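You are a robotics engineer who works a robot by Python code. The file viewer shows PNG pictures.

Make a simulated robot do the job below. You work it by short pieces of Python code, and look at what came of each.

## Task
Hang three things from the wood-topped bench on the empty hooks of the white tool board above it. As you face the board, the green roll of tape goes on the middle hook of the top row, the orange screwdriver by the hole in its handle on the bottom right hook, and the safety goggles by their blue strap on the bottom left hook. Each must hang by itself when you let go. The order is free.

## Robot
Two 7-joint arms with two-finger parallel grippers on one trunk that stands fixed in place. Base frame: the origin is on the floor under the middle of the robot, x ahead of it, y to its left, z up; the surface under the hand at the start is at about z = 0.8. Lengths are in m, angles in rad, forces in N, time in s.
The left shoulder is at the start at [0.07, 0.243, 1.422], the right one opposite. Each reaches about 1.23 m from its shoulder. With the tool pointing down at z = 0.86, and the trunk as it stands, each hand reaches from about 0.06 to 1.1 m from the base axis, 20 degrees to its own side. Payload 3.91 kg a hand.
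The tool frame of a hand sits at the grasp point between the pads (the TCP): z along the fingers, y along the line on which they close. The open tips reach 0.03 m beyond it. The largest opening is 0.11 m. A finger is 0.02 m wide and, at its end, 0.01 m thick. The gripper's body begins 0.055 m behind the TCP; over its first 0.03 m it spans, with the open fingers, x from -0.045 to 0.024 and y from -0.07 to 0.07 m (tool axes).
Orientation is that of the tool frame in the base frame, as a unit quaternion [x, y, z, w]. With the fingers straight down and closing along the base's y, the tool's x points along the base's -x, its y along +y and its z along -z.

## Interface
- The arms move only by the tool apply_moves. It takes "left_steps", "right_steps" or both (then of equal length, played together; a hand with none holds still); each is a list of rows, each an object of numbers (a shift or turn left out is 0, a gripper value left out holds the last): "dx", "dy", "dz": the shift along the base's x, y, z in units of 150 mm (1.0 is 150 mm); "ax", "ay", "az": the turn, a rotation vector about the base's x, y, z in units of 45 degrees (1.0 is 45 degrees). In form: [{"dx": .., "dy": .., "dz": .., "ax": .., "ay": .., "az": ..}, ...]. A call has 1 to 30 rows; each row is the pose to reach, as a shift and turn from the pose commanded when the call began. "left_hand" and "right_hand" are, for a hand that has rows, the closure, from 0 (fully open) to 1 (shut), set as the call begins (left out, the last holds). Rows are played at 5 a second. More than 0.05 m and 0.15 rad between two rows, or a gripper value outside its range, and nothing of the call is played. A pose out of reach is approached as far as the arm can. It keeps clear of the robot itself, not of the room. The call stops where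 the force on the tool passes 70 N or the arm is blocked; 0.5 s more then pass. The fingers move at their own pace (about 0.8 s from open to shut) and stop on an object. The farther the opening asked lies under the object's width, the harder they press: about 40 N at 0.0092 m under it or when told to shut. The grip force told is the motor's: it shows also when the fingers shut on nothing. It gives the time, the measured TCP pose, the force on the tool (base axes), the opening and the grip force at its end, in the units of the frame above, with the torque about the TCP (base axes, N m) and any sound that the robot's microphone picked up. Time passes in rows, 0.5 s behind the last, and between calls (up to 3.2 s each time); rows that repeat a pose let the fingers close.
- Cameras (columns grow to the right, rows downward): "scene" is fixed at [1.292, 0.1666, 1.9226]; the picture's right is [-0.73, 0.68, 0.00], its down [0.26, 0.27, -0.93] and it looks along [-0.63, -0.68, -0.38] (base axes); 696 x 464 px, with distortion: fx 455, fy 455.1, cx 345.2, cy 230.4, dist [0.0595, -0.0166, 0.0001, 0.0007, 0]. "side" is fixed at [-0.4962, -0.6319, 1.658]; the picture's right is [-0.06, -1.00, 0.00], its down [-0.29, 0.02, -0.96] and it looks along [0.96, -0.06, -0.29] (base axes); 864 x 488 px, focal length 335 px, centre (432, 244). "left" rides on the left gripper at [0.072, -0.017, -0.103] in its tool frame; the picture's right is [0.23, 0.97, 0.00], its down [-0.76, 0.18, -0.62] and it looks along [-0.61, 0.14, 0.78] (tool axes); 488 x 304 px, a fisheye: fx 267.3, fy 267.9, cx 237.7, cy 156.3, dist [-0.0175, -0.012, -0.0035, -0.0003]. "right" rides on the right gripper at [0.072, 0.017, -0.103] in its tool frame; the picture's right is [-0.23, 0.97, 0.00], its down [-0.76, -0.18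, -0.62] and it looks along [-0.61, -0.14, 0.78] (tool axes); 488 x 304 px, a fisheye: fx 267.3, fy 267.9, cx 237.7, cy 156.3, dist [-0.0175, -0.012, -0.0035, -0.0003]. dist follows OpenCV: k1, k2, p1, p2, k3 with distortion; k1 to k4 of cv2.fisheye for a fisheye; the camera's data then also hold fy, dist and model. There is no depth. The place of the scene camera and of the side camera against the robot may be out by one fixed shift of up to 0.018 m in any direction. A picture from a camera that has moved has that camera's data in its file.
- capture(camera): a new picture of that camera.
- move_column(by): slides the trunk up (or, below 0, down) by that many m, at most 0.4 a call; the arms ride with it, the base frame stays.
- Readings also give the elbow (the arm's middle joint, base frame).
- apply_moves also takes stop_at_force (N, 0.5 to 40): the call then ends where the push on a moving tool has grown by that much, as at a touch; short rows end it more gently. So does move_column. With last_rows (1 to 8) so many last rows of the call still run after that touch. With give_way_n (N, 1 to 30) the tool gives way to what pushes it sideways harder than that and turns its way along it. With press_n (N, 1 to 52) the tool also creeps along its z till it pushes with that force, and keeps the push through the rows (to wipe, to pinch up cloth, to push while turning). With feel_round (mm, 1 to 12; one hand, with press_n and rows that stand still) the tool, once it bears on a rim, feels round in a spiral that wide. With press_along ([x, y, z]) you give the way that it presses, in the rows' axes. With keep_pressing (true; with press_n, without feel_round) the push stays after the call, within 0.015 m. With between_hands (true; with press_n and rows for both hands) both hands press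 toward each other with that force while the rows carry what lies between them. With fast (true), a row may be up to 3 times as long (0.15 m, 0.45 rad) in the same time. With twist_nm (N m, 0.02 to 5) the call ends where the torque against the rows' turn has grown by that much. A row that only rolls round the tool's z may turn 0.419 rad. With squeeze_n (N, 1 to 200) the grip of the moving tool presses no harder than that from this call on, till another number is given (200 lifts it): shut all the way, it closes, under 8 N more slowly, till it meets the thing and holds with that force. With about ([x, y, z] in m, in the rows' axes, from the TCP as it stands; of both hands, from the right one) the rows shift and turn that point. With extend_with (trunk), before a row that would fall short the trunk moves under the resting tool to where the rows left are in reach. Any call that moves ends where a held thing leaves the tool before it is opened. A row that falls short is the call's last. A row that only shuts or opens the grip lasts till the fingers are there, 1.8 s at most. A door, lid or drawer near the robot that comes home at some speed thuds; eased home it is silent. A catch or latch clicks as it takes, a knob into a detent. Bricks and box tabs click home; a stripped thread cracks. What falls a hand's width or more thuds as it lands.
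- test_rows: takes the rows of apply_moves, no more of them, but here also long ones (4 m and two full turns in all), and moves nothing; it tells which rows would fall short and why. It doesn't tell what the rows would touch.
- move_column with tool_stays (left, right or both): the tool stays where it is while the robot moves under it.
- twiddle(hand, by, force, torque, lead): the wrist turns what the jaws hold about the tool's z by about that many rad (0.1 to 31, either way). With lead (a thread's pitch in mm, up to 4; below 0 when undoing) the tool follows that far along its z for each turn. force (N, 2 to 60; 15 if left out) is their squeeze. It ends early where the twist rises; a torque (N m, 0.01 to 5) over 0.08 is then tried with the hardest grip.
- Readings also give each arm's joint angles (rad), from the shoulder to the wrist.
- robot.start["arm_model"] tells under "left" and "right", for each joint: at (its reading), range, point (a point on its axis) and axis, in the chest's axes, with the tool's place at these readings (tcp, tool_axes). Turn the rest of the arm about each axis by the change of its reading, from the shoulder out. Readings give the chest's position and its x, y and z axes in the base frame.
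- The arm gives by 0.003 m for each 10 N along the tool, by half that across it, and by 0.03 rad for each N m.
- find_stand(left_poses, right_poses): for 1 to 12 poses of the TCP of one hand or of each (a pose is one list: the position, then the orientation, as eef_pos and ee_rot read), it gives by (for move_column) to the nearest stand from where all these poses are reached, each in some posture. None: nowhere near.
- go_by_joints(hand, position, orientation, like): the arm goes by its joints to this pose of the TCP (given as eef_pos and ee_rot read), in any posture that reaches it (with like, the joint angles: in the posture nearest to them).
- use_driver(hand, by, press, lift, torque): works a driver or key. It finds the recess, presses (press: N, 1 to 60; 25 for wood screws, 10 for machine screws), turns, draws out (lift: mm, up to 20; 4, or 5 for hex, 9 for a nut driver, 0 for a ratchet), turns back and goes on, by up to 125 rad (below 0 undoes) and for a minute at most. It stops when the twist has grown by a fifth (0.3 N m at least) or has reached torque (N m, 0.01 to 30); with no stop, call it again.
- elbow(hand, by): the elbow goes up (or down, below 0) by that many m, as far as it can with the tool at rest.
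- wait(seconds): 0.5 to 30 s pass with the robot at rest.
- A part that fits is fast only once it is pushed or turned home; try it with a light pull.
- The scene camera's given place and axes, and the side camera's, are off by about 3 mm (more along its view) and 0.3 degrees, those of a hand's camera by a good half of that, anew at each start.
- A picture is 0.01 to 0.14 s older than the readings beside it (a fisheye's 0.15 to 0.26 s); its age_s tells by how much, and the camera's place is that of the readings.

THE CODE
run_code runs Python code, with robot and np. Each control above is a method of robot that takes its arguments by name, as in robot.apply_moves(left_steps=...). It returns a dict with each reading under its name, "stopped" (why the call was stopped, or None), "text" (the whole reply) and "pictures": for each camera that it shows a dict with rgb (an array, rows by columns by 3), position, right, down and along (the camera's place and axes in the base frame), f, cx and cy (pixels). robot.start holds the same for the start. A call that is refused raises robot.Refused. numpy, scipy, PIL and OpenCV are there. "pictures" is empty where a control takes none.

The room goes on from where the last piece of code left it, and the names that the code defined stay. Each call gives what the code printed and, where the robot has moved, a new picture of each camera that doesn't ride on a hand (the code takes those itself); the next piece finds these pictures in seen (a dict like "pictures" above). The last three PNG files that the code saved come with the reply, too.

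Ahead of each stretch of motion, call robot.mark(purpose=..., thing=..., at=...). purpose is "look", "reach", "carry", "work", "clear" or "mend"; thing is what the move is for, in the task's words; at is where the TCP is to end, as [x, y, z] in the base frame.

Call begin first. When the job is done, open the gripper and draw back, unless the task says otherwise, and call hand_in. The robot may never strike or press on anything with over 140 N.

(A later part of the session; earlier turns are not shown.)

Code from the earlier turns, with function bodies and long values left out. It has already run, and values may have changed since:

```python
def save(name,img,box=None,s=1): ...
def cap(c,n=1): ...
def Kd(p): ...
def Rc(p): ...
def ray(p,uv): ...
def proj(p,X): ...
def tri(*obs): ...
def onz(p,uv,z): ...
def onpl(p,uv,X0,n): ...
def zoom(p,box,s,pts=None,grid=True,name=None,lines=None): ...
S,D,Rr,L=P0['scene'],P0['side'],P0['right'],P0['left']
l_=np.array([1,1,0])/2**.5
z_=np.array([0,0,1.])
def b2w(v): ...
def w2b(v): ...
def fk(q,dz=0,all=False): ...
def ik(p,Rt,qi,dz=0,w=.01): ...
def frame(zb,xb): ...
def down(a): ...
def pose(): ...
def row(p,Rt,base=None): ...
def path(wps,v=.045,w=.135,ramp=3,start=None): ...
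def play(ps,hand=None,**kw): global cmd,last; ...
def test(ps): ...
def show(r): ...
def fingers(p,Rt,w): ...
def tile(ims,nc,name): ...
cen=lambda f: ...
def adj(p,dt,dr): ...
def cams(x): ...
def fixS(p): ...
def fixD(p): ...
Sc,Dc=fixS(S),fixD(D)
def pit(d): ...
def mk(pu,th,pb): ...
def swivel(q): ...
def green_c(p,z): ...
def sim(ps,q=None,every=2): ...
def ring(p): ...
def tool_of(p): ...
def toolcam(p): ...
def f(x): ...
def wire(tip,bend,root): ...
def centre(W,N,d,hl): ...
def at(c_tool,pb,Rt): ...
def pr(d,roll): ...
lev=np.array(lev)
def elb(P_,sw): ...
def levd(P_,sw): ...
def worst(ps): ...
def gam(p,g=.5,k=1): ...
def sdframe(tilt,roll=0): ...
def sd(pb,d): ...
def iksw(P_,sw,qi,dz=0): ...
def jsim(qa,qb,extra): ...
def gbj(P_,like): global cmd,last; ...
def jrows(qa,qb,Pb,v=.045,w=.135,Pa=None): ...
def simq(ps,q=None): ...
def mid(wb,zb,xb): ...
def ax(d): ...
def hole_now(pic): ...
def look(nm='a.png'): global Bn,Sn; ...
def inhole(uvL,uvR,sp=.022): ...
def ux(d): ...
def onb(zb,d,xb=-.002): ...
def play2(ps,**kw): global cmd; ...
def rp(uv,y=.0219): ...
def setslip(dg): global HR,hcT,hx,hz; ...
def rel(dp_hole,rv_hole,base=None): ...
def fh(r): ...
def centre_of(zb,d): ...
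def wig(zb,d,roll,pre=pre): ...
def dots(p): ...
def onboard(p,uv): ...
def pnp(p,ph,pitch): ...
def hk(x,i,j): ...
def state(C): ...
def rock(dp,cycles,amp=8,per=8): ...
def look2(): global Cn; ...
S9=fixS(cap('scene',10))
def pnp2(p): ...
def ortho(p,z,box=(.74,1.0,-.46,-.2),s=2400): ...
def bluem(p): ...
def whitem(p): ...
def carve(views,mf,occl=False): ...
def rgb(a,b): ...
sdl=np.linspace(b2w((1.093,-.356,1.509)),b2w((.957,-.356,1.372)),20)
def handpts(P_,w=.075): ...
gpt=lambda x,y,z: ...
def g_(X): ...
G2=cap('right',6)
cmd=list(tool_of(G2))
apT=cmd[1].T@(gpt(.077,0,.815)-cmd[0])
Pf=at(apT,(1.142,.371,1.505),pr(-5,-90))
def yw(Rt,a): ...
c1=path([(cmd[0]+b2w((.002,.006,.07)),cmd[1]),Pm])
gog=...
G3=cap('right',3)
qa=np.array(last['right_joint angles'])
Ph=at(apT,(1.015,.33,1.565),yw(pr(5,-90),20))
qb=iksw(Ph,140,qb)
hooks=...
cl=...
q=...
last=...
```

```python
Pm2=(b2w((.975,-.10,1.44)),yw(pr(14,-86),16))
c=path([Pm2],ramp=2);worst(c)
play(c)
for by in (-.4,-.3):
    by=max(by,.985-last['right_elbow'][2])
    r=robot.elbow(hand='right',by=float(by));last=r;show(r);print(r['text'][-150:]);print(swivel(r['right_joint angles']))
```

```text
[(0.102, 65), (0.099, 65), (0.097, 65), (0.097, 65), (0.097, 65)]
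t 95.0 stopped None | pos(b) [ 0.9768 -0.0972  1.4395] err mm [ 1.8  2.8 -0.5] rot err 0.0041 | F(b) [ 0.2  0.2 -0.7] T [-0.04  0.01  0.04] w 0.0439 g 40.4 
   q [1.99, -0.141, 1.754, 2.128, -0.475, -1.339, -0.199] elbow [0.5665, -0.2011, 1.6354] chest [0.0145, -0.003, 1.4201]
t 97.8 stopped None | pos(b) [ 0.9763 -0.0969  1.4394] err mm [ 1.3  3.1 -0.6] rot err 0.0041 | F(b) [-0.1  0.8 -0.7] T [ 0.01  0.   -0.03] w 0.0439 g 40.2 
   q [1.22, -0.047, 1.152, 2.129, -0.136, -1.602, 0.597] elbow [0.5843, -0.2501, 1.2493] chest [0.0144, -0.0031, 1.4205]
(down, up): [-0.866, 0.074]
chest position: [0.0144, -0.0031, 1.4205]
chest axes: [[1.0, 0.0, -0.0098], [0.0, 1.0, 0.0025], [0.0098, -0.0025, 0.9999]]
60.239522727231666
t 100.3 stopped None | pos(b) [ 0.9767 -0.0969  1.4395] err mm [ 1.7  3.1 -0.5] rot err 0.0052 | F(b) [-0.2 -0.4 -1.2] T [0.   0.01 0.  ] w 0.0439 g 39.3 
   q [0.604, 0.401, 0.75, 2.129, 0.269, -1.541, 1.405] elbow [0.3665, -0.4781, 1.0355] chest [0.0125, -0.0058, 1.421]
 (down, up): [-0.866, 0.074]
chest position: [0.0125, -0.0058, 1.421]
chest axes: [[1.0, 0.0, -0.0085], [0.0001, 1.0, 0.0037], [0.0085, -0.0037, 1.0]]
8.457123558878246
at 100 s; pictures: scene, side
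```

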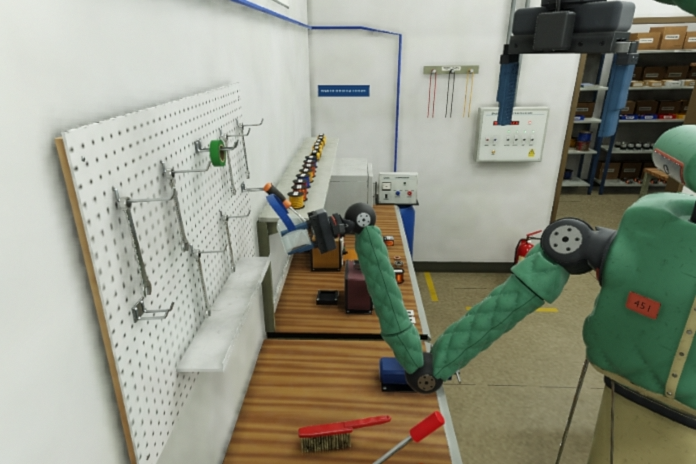

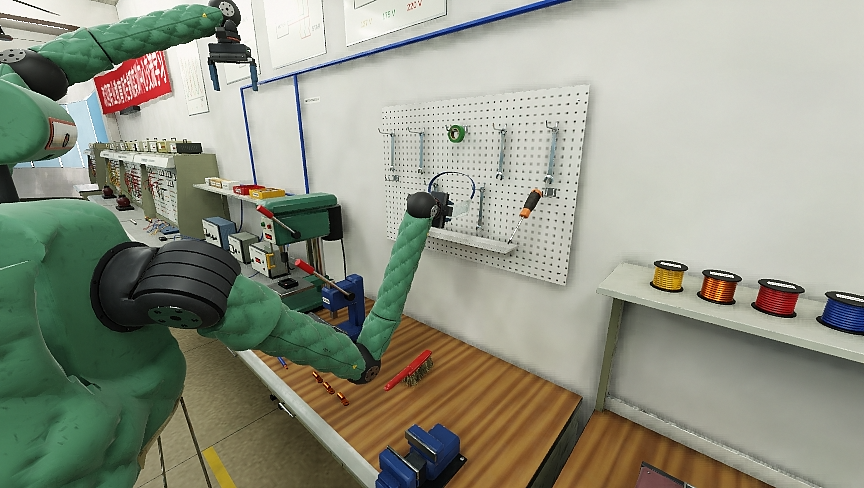

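```python
Ph=at(apT,(1.065,.362,1.552),yw(pr(4,-90),14))
c2=path([at(apT,(1.035,.15,1.558),yw(pr(9,-88),16)),Ph])
c3=path([at(apT,(1.132,.371,1.533),yw(pr(0,-90),9)),at(apT,(1.141,.371,1.506),yw(pr(-3,-90),7))],start=Ph,v=.02)
_=sim(c2+c3);test(c2+c3)
print(min(np.linalg.norm((P_[0]+gog@P_[1].T)[:,None]-hooks[None],axis=2).min() for P_ in c2), w2b(c3[-1][0]+gog@c3[-1][1].T)[:,0].max())
Sx=fixS(cap('scene',4));Dx=fixD(cap('side',4));tile([zoom(S,(360,390,480,464),5),zoom(Sx,(360,390,480,464),5,pts=proj(Sx,lev)),zoom(Dx,(280,245,400,319),5,pts=proj(Dx,lev))],3,'a.png')
```

```text
0 [ 0.6   0.39  0.74  2.13  0.25 -1.54  1.41] 0.0 sw 8 elb [ 0.6  -0.07  1.03] lever 0.418
2 [ 0.62  0.33  0.63  2.12  0.15 -1.47  1.45] 0.0 sw 7 elb [ 0.59 -0.03  1.02] lever 0.374
4 [ 0.65  0.26  0.5   2.08  0.03 -1.38  1.5 ] 0.0 sw 6 elb [0.58 0.01 1.02] lever 0.315
6 [ 0.68  0.19  0.39  2.01 -0.1  -1.28  1.55] 0.0 sw 6 elb [0.57 0.05 1.03] lever 0.254
8 [ 0.73  0.13  0.3   1.9  -0.24 -1.16  1.61] 0.0 sw 6 elb [0.56 0.1  1.04] lever 0.192
10 [ 0.78  0.07  0.24  1.76 -0.37 -1.04  1.68] 0.0 sw 7 elb [0.55 0.14 1.06] lever 0.133
12 [ 0.81  0.05  0.21  1.68 -0.44 -0.98  1.73] 0.0 sw 7 elb [0.55 0.15 1.07] lever 0.105
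14 [ 0.83  0.05  0.22  1.62 -0.47 -0.94  1.75] 0.0 sw 7 elb [0.56 0.16 1.08] lever 0.105
16 [ 0.86  0.06  0.23  1.52 -0.54 -0.84  1.82] 0.0 sw 8 elb [0.57 0.16 1.09] lever 0.103
18 [ 0.87  0.06  0.25  1.42 -0.67 -0.73  1.92] 0.0 sw 9 elb [0.57 0.16 1.1 ] lever 0.097
20 [ 0.86  0.05  0.27  1.39 -0.74 -0.67  1.98] 0.0 sw 10 elb [0.56 0.16 1.09] lever 0.092
every row is in reach
0.057011074647528706 1.1713733087100682
at 100 s; pictures: scene, side, a.png
```

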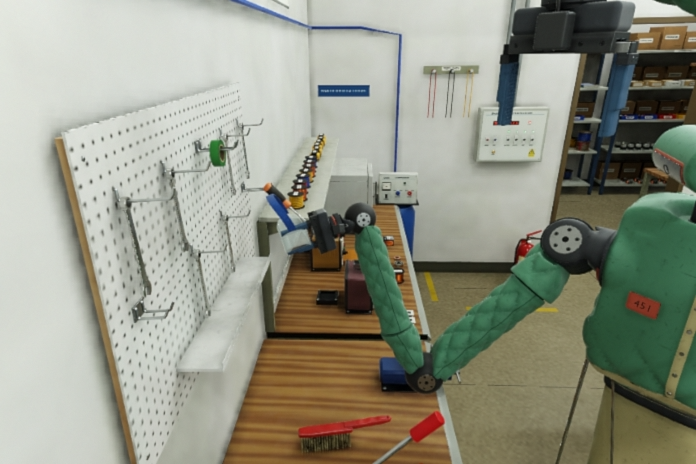

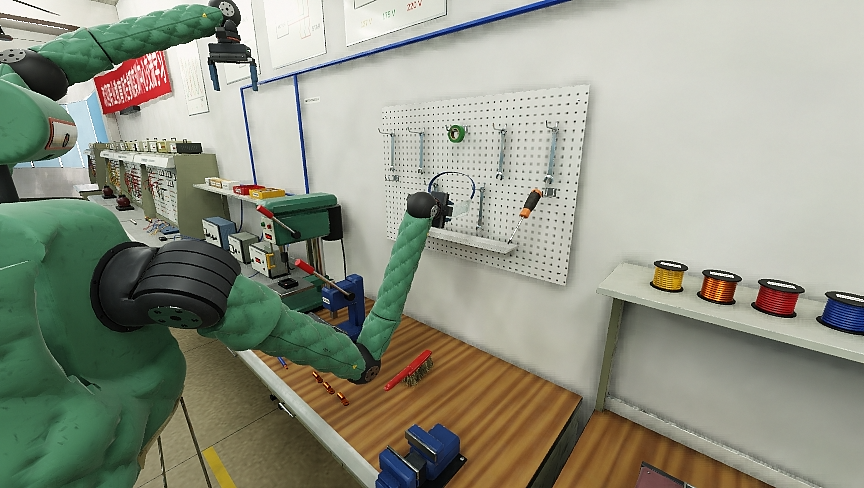

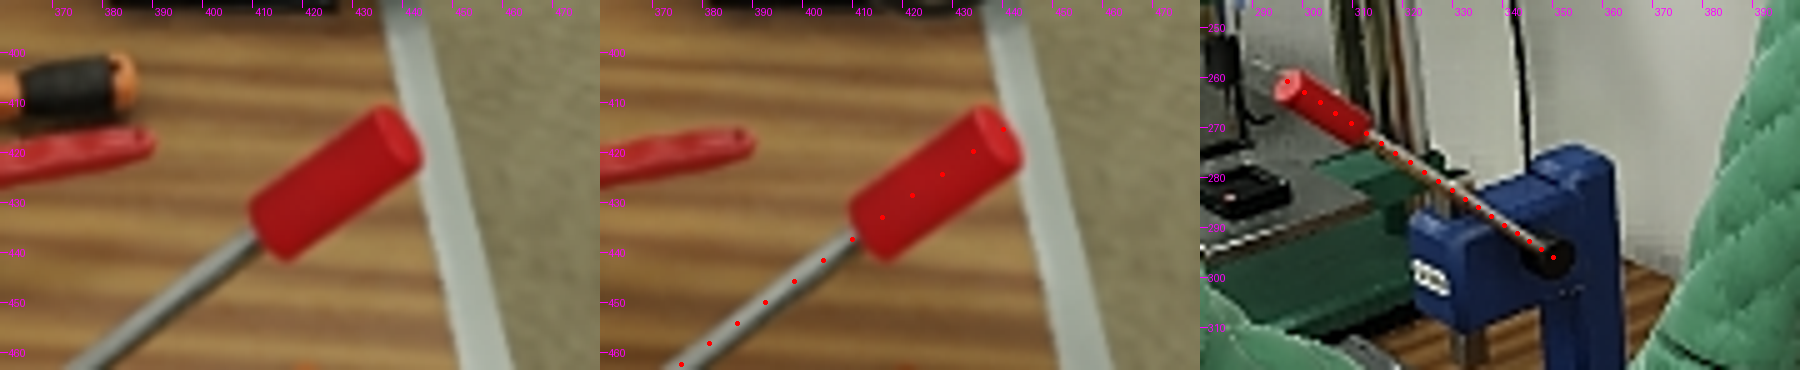

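```python
Ph=at(apT,(1.07,.345,1.55),yw(pr(2,-94),14))
c2=path([at(apT,(1.035,.13,1.558),yw(pr(4,-92),12)),Ph])
c3=path([at(apT,(1.132,.371,1.533),yw(pr(0,-94),10)),at(apT,(1.141,.371,1.506),yw(pr(-3,-94),8))],start=Ph,v=.02)
_=sim(c2+c3,every=3)
cl=min(np.linalg.norm((P_[0]+gog@P_[1].T)[:,None]-hooks[None],axis=2).min() for P_ in c2);print(cl)
if cl>.04:
    play(c2);print(swivel(last['right_joint angles']))
    cap('right',5);G4=cap('right',6);S1=fixS(cap('scene',6));D1=fixD(cap('side',6))
    BL=b2w([(1.121,.382,1.521),(1.121,.36,1.521),(1.129,.382,1.503),(1.129,.36,1.503),(1.174,.382,1.499),(1.174,.36,1.499),(1.157,.37,1.539)])
    p,Rt=tool_of(G4)
    zoom(G4,(300,0,488,200),6,name='a.png',pts=proj(G4,list(BL)+[p+Rt@apT]))
    tile([zoom(S1,(110,250,270,400),6,pts=proj(S1,list(BL)+[p+Rt@apT])),zoom(D1,(340,150,420,225),12,pts=proj(D1,list(BL)+[p+Rt@apT]))],2,'b.png')
```

```text
0 [ 0.6   0.39  0.74  2.13  0.25 -1.52  1.41] 0.0 sw 8 elb [ 0.6  -0.07  1.03] lever 0.418
3 [ 0.62  0.29  0.55  2.09  0.04 -1.32  1.46] 0.0 sw 6 elb [ 0.58 -0.01  1.02] lever 0.34
6 [ 0.67  0.18  0.38  1.96 -0.19 -1.12  1.52] 0.0 sw 6 elb [0.56 0.06 1.02] lever 0.242
9 [ 0.76  0.09  0.27  1.77 -0.35 -0.98  1.6 ] 0.0 sw 7 elb [0.55 0.12 1.05] lever 0.151
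12 [ 0.8   0.06  0.25  1.67 -0.42 -0.92  1.64] 0.0 sw 7 elb [0.55 0.14 1.07] lever 0.121
15 [ 0.85  0.06  0.26  1.53 -0.51 -0.82  1.71] 0.0 sw 9 elb [0.56 0.16 1.09] lever 0.109
18 [ 0.86  0.05  0.29  1.42 -0.66 -0.67  1.83] 0.0 sw 11 elb [0.56 0.16 1.09] lever 0.098
19 [ 0.86  0.05  0.29  1.41 -0.69 -0.65  1.85] 0.0 sw 11 elb [0.56 0.16 1.09] lever 0.097
0.05125154753868269
t 103.1 stopped None | pos(b) [1.051  0.3325 1.4204] err mm [ 3.7  1.2 -0.9] rot err 0.0053 | F(b) [ 0.1 -0.3 -1.8] T [-0.02 -0.01  0.01] w 0.0439 g 39.7 
   q [0.798, 0.065, 0.248, 1.682, -0.407, -0.92, 1.628] elbow [0.4787, -0.2843, 1.0683] chest [0.0141, -0.0027, 1.4201]
7.466070773254692
at 103 s; pictures: scene, side, a.png, b.png
```

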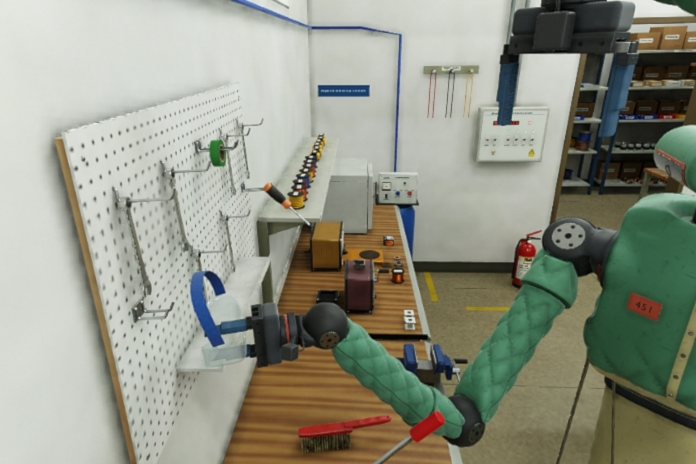

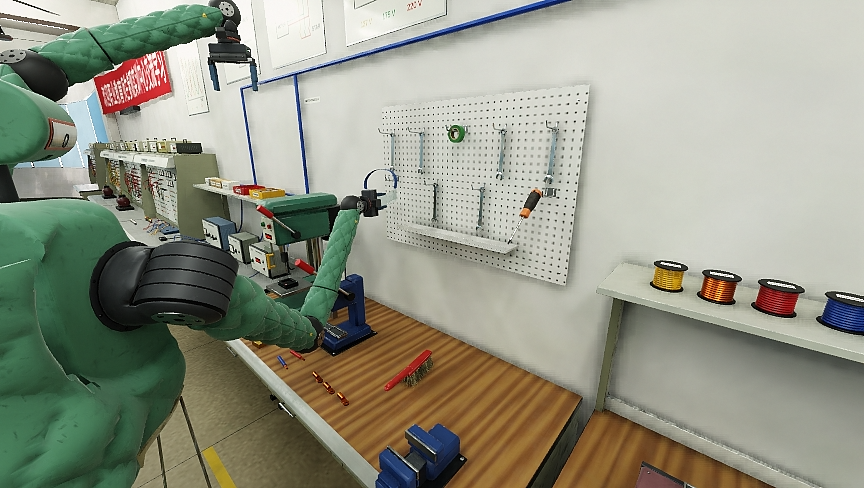

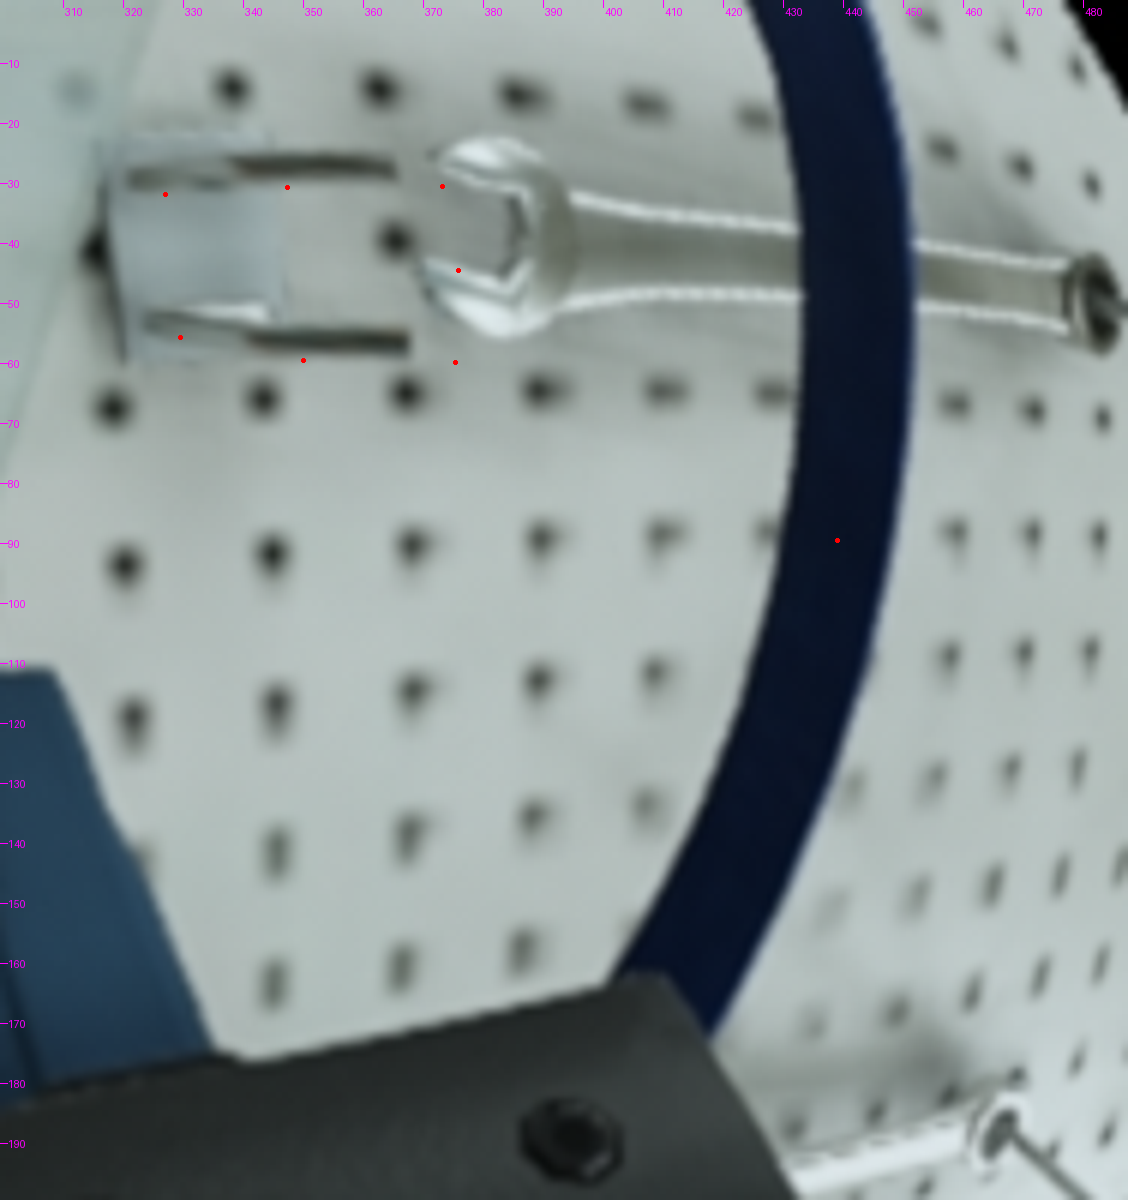

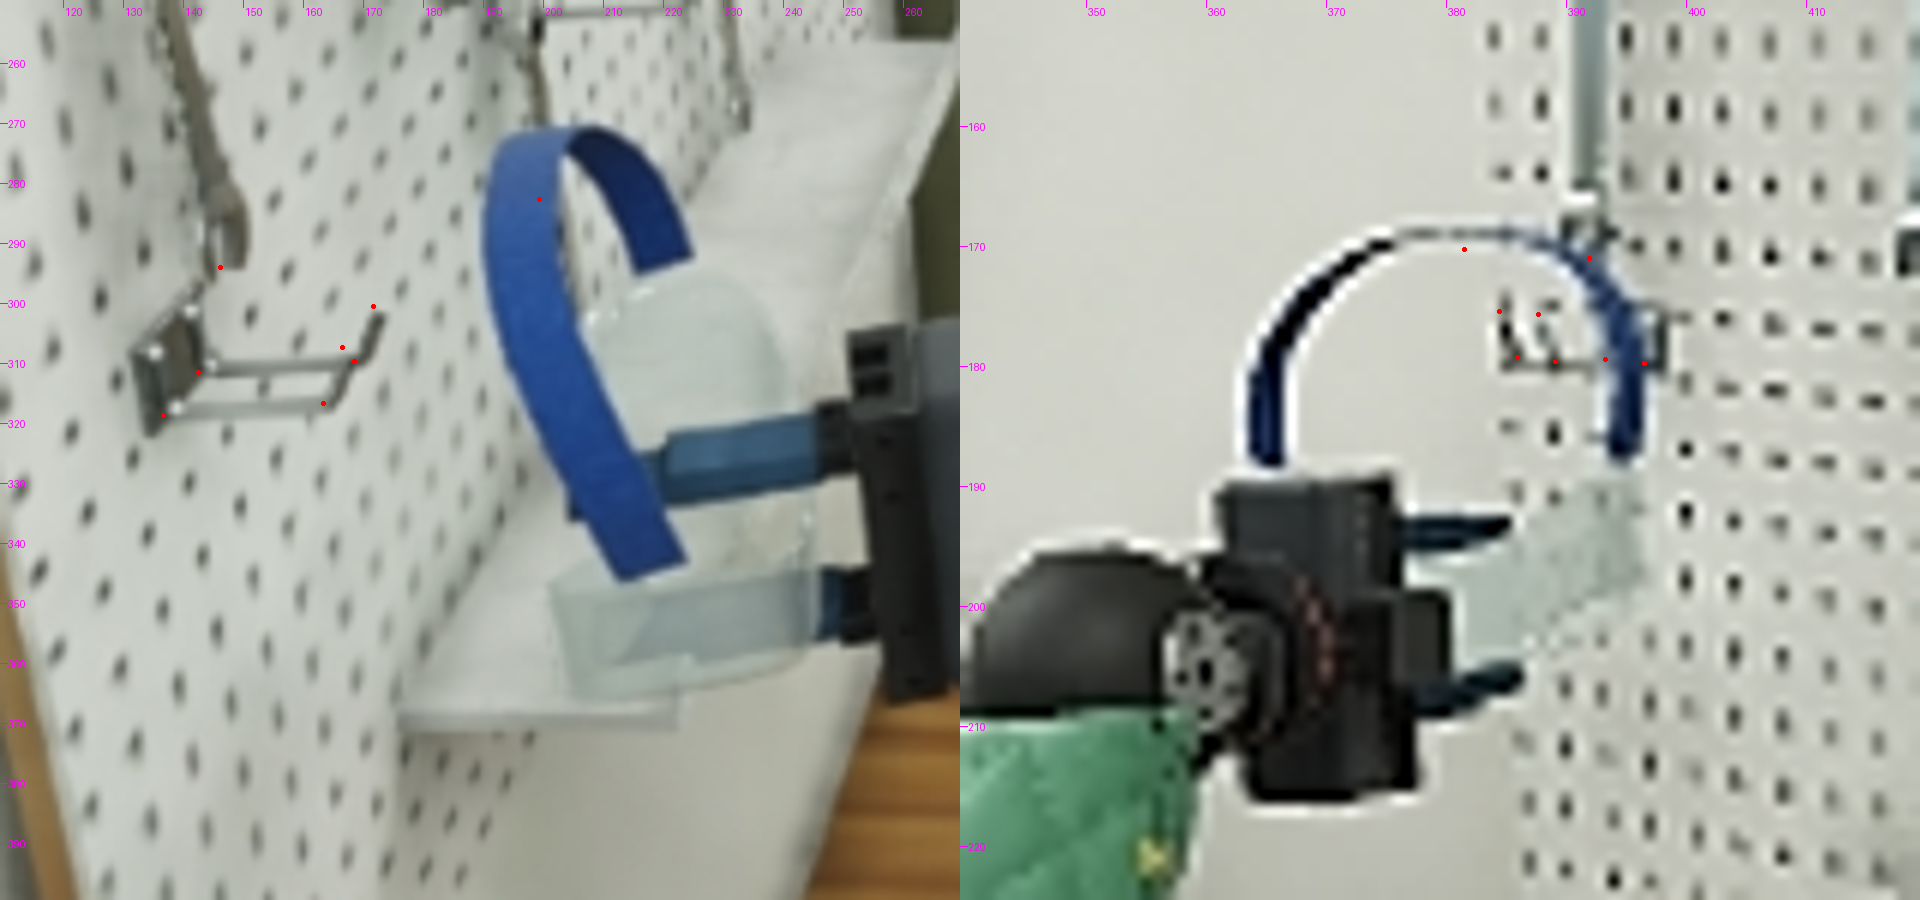

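```python
G4=cap('right',8);CG=pnp2(G4)
print(w2b(tool_of(G4)[0]),w2b(tool_of(CG)[0]),w2b(cmd[0]))
for k,uv,us in [('Ltip',(365.5,27.5),(167.5,309.5)),('Rtip',(368,56.5),(172.8,302)),('Lbend',(339,27.5),(164,317)),('Rbend',(341.5,56),(169.7,310)),('wrench',(371,44),(147,294))]:
    X,e=tri((CG,uv),(S1,us));print(k,w2b(X),e)
print('wrench front',w2b(onpl(S1,(151,288),b2w((0,.37,0)),l_)))
p,Rt=tool_of(CG)
def strap(x,e,n=25):
    t=np.linspace(.25,np.pi-.25,n)
    return np.c_[x[3]+x[4]*np.cos(t),.065+(x[0]-.065)*np.sin(t),x[1]-x[5]*(1-np.sin(t))+e*x[2]]
for x in ([.133,.022,.0095,-.001,.08,.02],):
    tile([zoom(G4,(340,0,488,190),4.5,lines=[proj(CG,p+strap(x,e)@Rt.T) for e in(-1,1)]),zoom(S1,(160,255,250,360),8,lines=[proj(S1,p+strap(x,e)@Rt.T) for e in(-1,1)]),zoom(D1,(355,160,405,210),14,lines=[proj(D1,p+strap(x,e)@Rt.T) for e in(-1,1)])],3,'a.png')
print(w2b(p+Rt@np.array([-.001,.133,.022])))
```

```text
0.8142960927429099 (np.float64(-0.009999999999999995), np.float64(-0.019999999999999997))
63 rms 0.56 [-3.5039 -3.445   6.0349] [0.1302 0.8732 0.8886]
[1.0529 0.3331 1.4194] [1.0491 0.3292 1.4247] [1.0474 0.3313 1.4213]
Ltip [1.1194 0.381  1.5187] [0.002 0.002]
Rtip [1.1191 0.359  1.5192] [0.0015 0.0015]
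Lbend [1.1286 0.3804 1.5021] [0.0005 0.0005]
Rbend [1.1277 0.3585 1.5017] [0.0003 0.0003]
wrench [1.1565 0.3666 1.5388] [0.0014 0.0014]
wrench front [1.1472 0.37   1.5507]
[1.0733 0.343  1.5566]
at 103 s; pictures: none, as the robot has not moved
```

View /workdir/runs/start0/a.png

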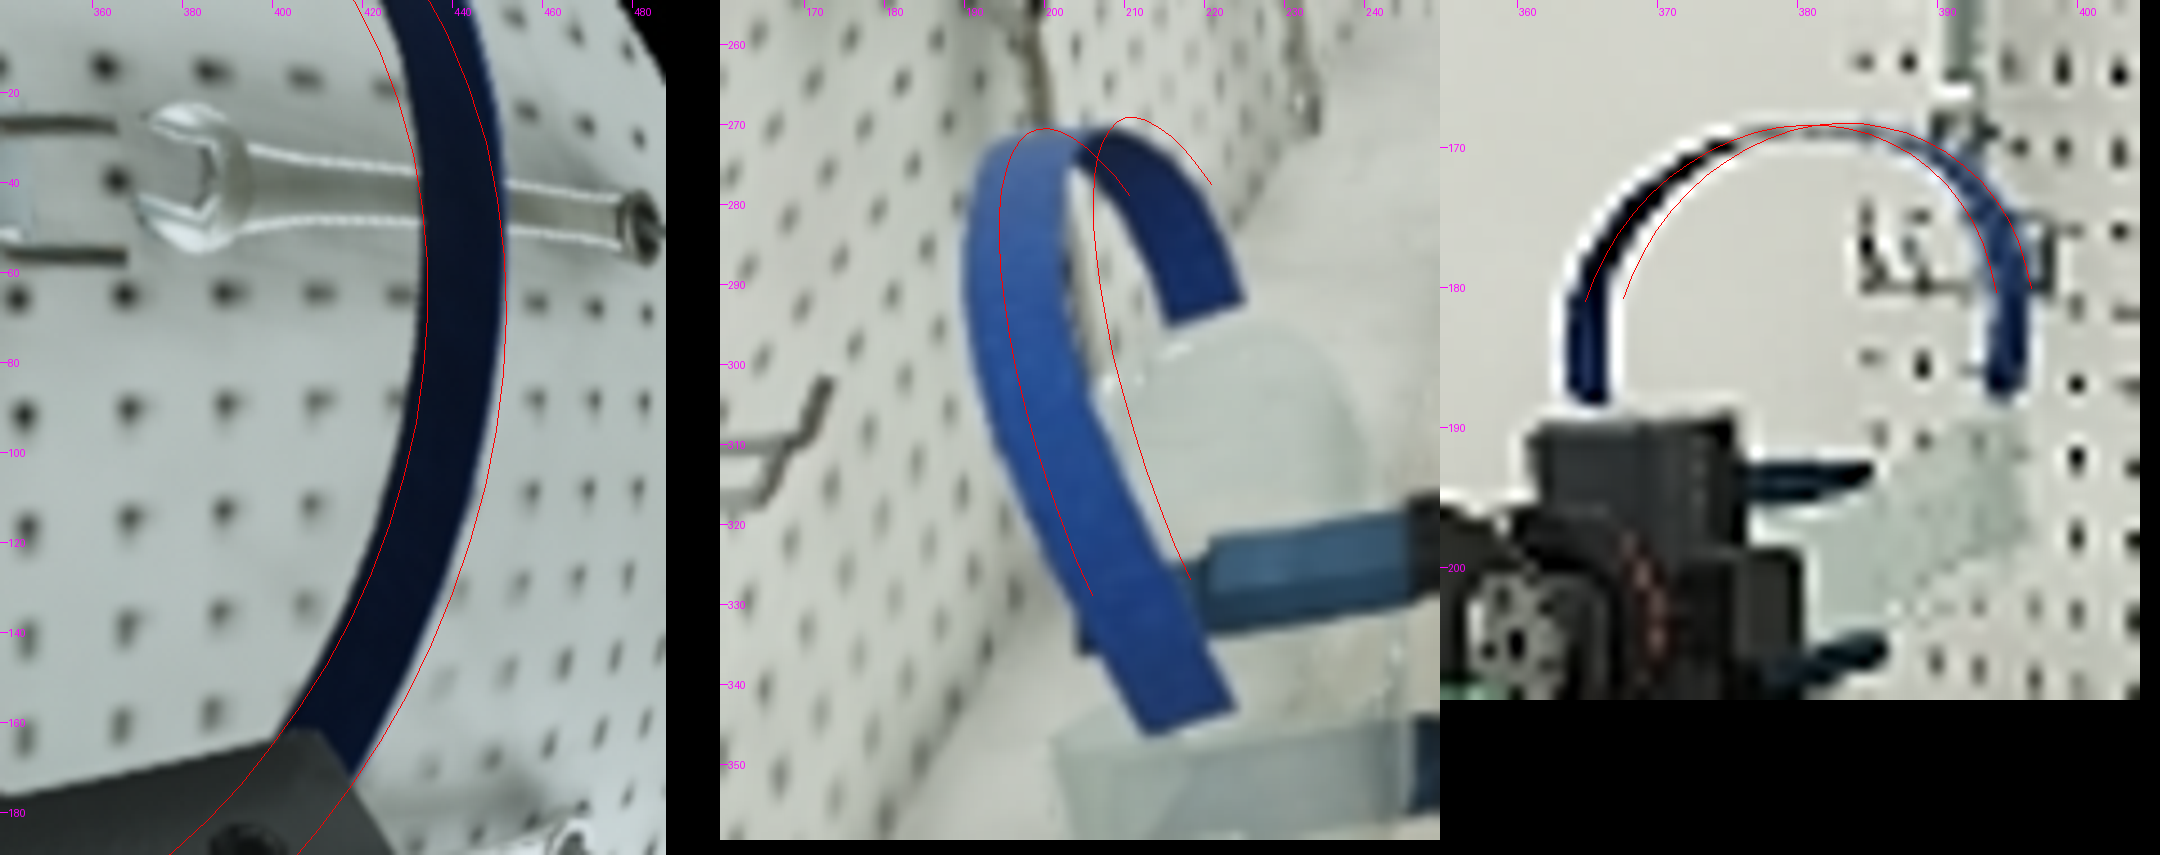

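```python
off=np.array([.007,.002,.005])
ga_=lambda pb,d,y: at(apT,np.array(pb)-off,yw(pr(d,-93),y))
c3=path([ga_((1.102,.367,1.533),1,11),ga_((1.133,.37,1.530),0,9),ga_((1.143,.37,1.516),-2,8),ga_((1.144,.37,1.506),-3,7)],v=.008,ramp=2)
_=sim(c3,every=6)
play2(c3,stop_at_force=4);print(swivel(last['right_joint angles']))
cap('right',3);G5=cap('right',6);S1=fixS(cap('scene',6));D1=fixD(cap('side',6))
tile([zoom(G5,(330,0,488,190),4.5),zoom(S1,(115,270,225,400),6.5),zoom(D1,(360,160,420,225),12)],3,'a.png')
```

```text
0 [ 0.8   0.06  0.25  1.68 -0.42 -0.92  1.63] 0.0 sw 8 elb [0.55 0.14 1.06] lever 0.119
6 [ 0.83  0.03  0.27  1.56 -0.55 -0.81  1.74] 0.0 sw 10 elb [0.55 0.16 1.08] lever 0.097
12 [ 0.86  0.04  0.3   1.44 -0.67 -0.69  1.84] 0.0 sw 11 elb [0.56 0.17 1.09] lever 0.095
14 [ 0.85  0.03  0.31  1.42 -0.72 -0.65  1.88] 0.0 sw 12 elb [0.55 0.17 1.09] lever 0.09
got to row 15.0
t 108.4 stopped stopped in row 15 (right hand): the force on the tool changed by as much as was asked; the commanded pose now lies on the row's line, as far along as the tool got | pos(b) [1.1234 0.3621 1.3701] err mm [-0.4  1.4 -0.4] rot err 0.0065 | F(b) [0.1 0.8 2. ] T [-0.01  0.01 -0.01] w 0.0439 g 39.9 
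   q [0.852, 0.026, 0.311, 1.422, -0.721, -0.644, 1.869] elbow [0.503, -0.267, 1.0936] chest [0.0144, -0.0025, 1.4202]
12.275215793961191
at 108 s; pictures: scene, side
```

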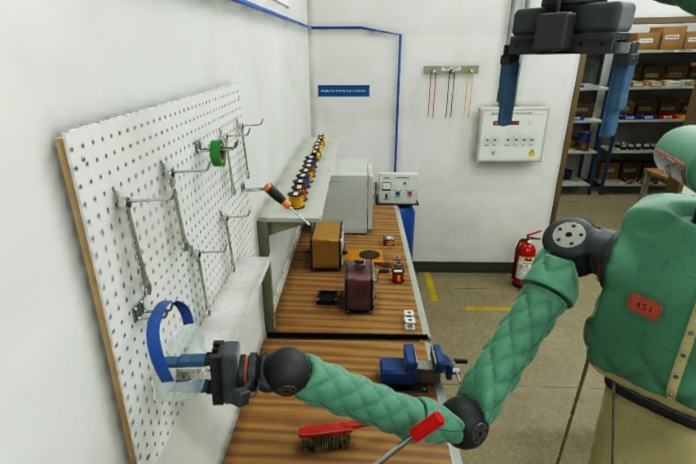

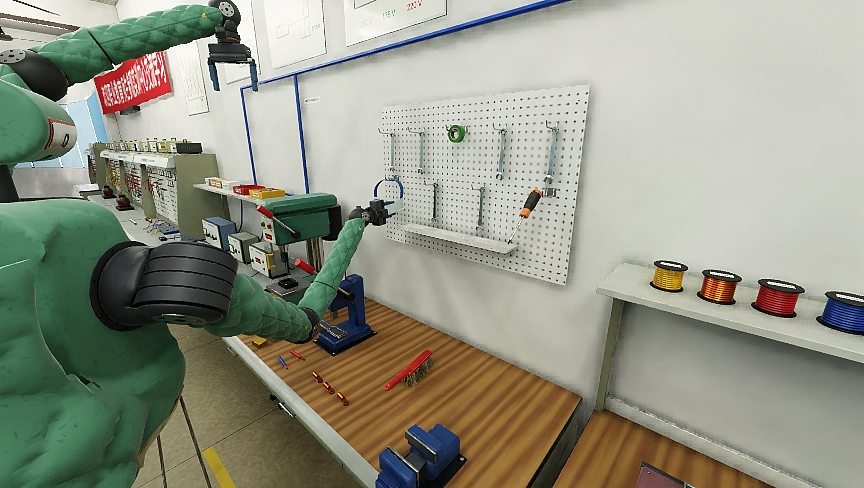

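View /workdir/runs/start0/a.png

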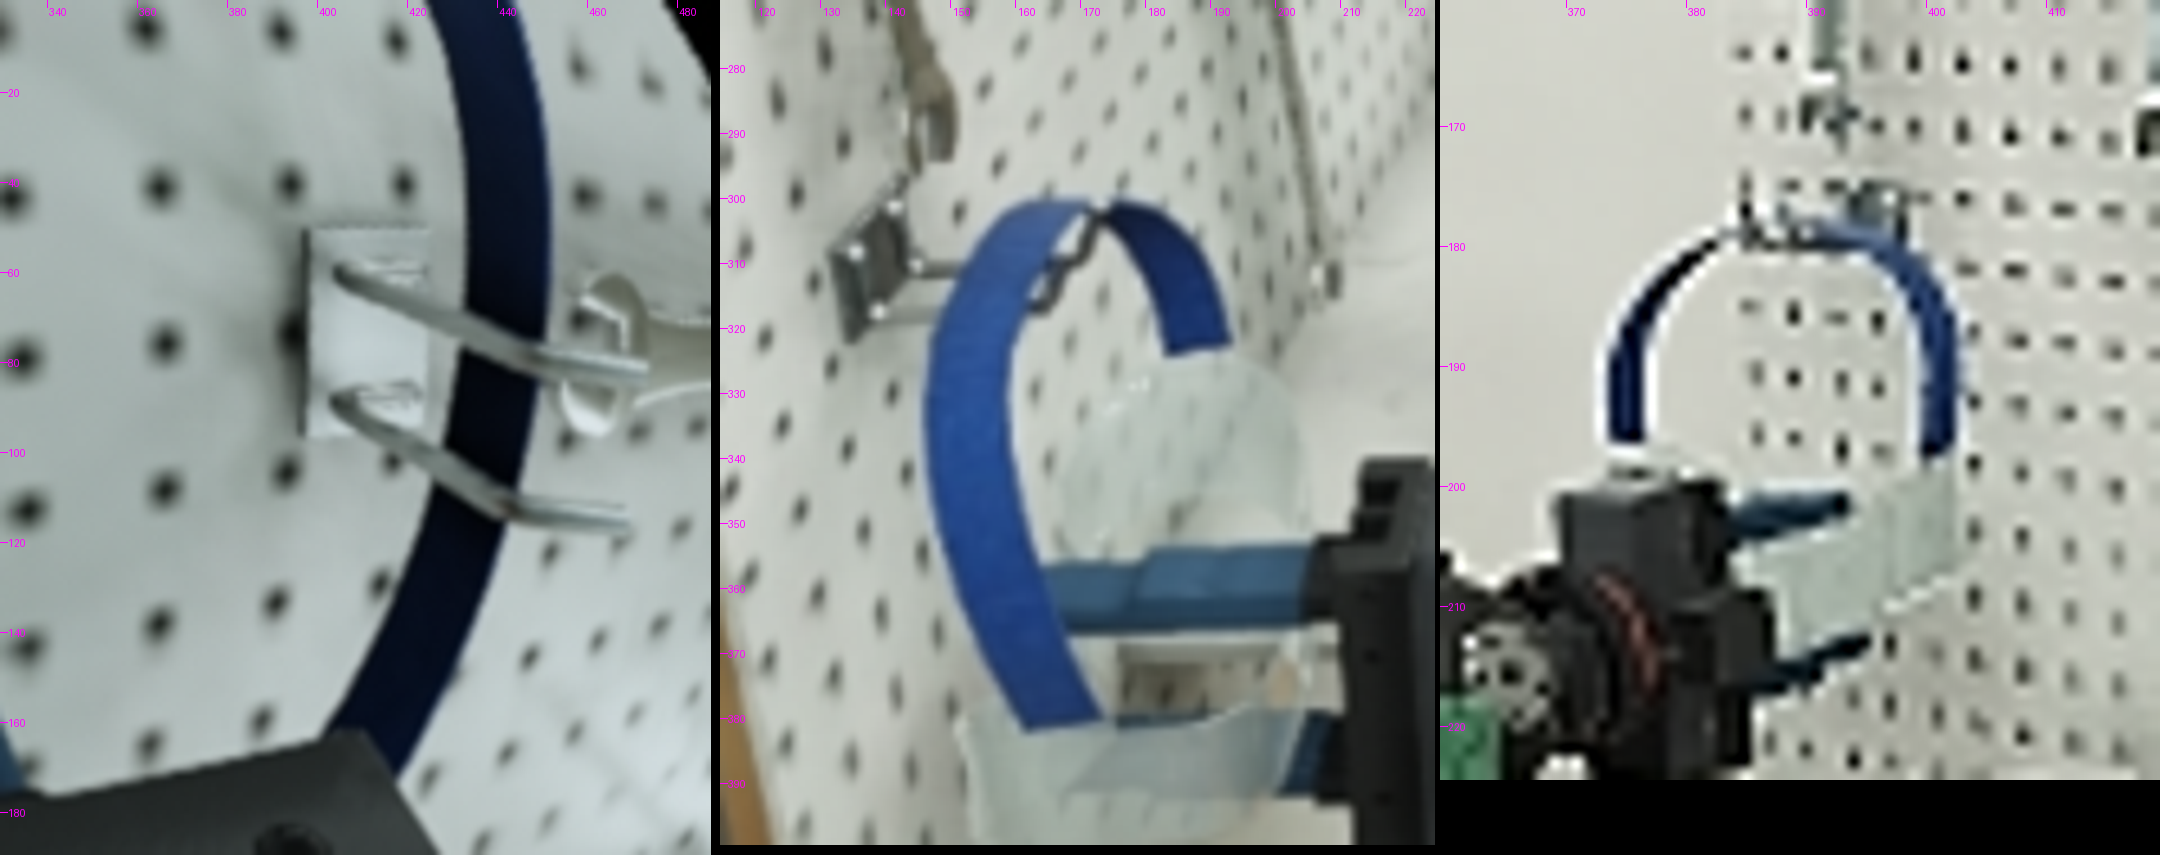

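```python
P1=(cmd[0]-cmd[1][:,2]*.08+z_*.004,yw(cmd[1],3));P2=(b2w((.99,.29,1.40)),yw(cmd[1],8))
c4=path([P1,P2],v=.025,ramp=2);_=sim(c4)
mk('clear','safety goggles',(.99,.29,1.40))
play([tuple(cmd)],hand=0.15)
play(c4)
cap('right',12)
Sa=fixS(cap('scene',1));cap('right',3);Sb=fixS(cap('scene',1));cap('right',4);Sf=fixS(cap('scene',4));Df=fixD(cap('side',4));G6=cap('right',3)
tile([zoom(x,(115,270,225,410),5) for x in (Sa,Sb,Sf)],3,'f1.png')
tile([zoom(Df,(360,100,580,270),4),zoom(G6,(150,0,488,220),2.6)],2,'f2.png')
tile([zoom(D,(200,180,600,488),2.2,grid=False),zoom(Df,(200,180,600,488),2.2,grid=False),zoom(S9,(180,110,340,240),5.2),zoom(Sf,(180,110,340,240),5.2)],2,'f3.png')
```

```text
0 [ 0.83  0.02  0.31  1.45 -0.71 -0.66  1.86] 0.0 sw 12 elb [0.54 0.17 1.08] lever 0.087
2 [ 0.76 -0.    0.27  1.59 -0.64 -0.72  1.8 ] 0.0 sw 11 elb [0.52 0.16 1.05] lever 0.085
4 [ 0.7   0.01  0.24  1.73 -0.53 -0.79  1.73] 0.0 sw 8 elb [0.5  0.14 1.02] lever 0.1
6 [ 0.66  0.06  0.24  1.85 -0.4  -0.88  1.66] 0.0 sw 6 elb [0.51 0.11 1.01] lever 0.135
7 [ 0.65  0.07  0.24  1.87 -0.37 -0.9   1.65] 0.0 sw 5 elb [0.51 0.1  1.01] lever 0.145
t 109.2 stopped None | pos(b) [1.1237 0.3618 1.3701] err mm [-0.1  1.1 -0.4] rot err 0.0049 | F(b) [ 0.4 -0.7 -0.3] T [-0.01  0.04  0.  ] w 0.0936 g 0.1 
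   q [0.852, 0.026, 0.311, 1.422, -0.717, -0.648, 1.866] elbow [0.503, -0.267, 1.0936] chest [0.0146, -0.0028, 1.4202]
t 111.3 stopped None | pos(b) [0.9887 0.291  1.4007] err mm [-1.3  1.   0.7] rot err 0.0043 | F(b) [-0.4  0.2 -0.5] T [-0.02 -0.01  0.  ] w 0.0936 g 0.0 
   q [0.651, 0.068, 0.241, 1.878, -0.363, -0.895, 1.639] elbow [0.4278, -0.2885, 1.0154] chest [0.0131, -0.0037, 1.419]
at 111 s; pictures: scene, side, f1.png, f2.png, f3.png
```

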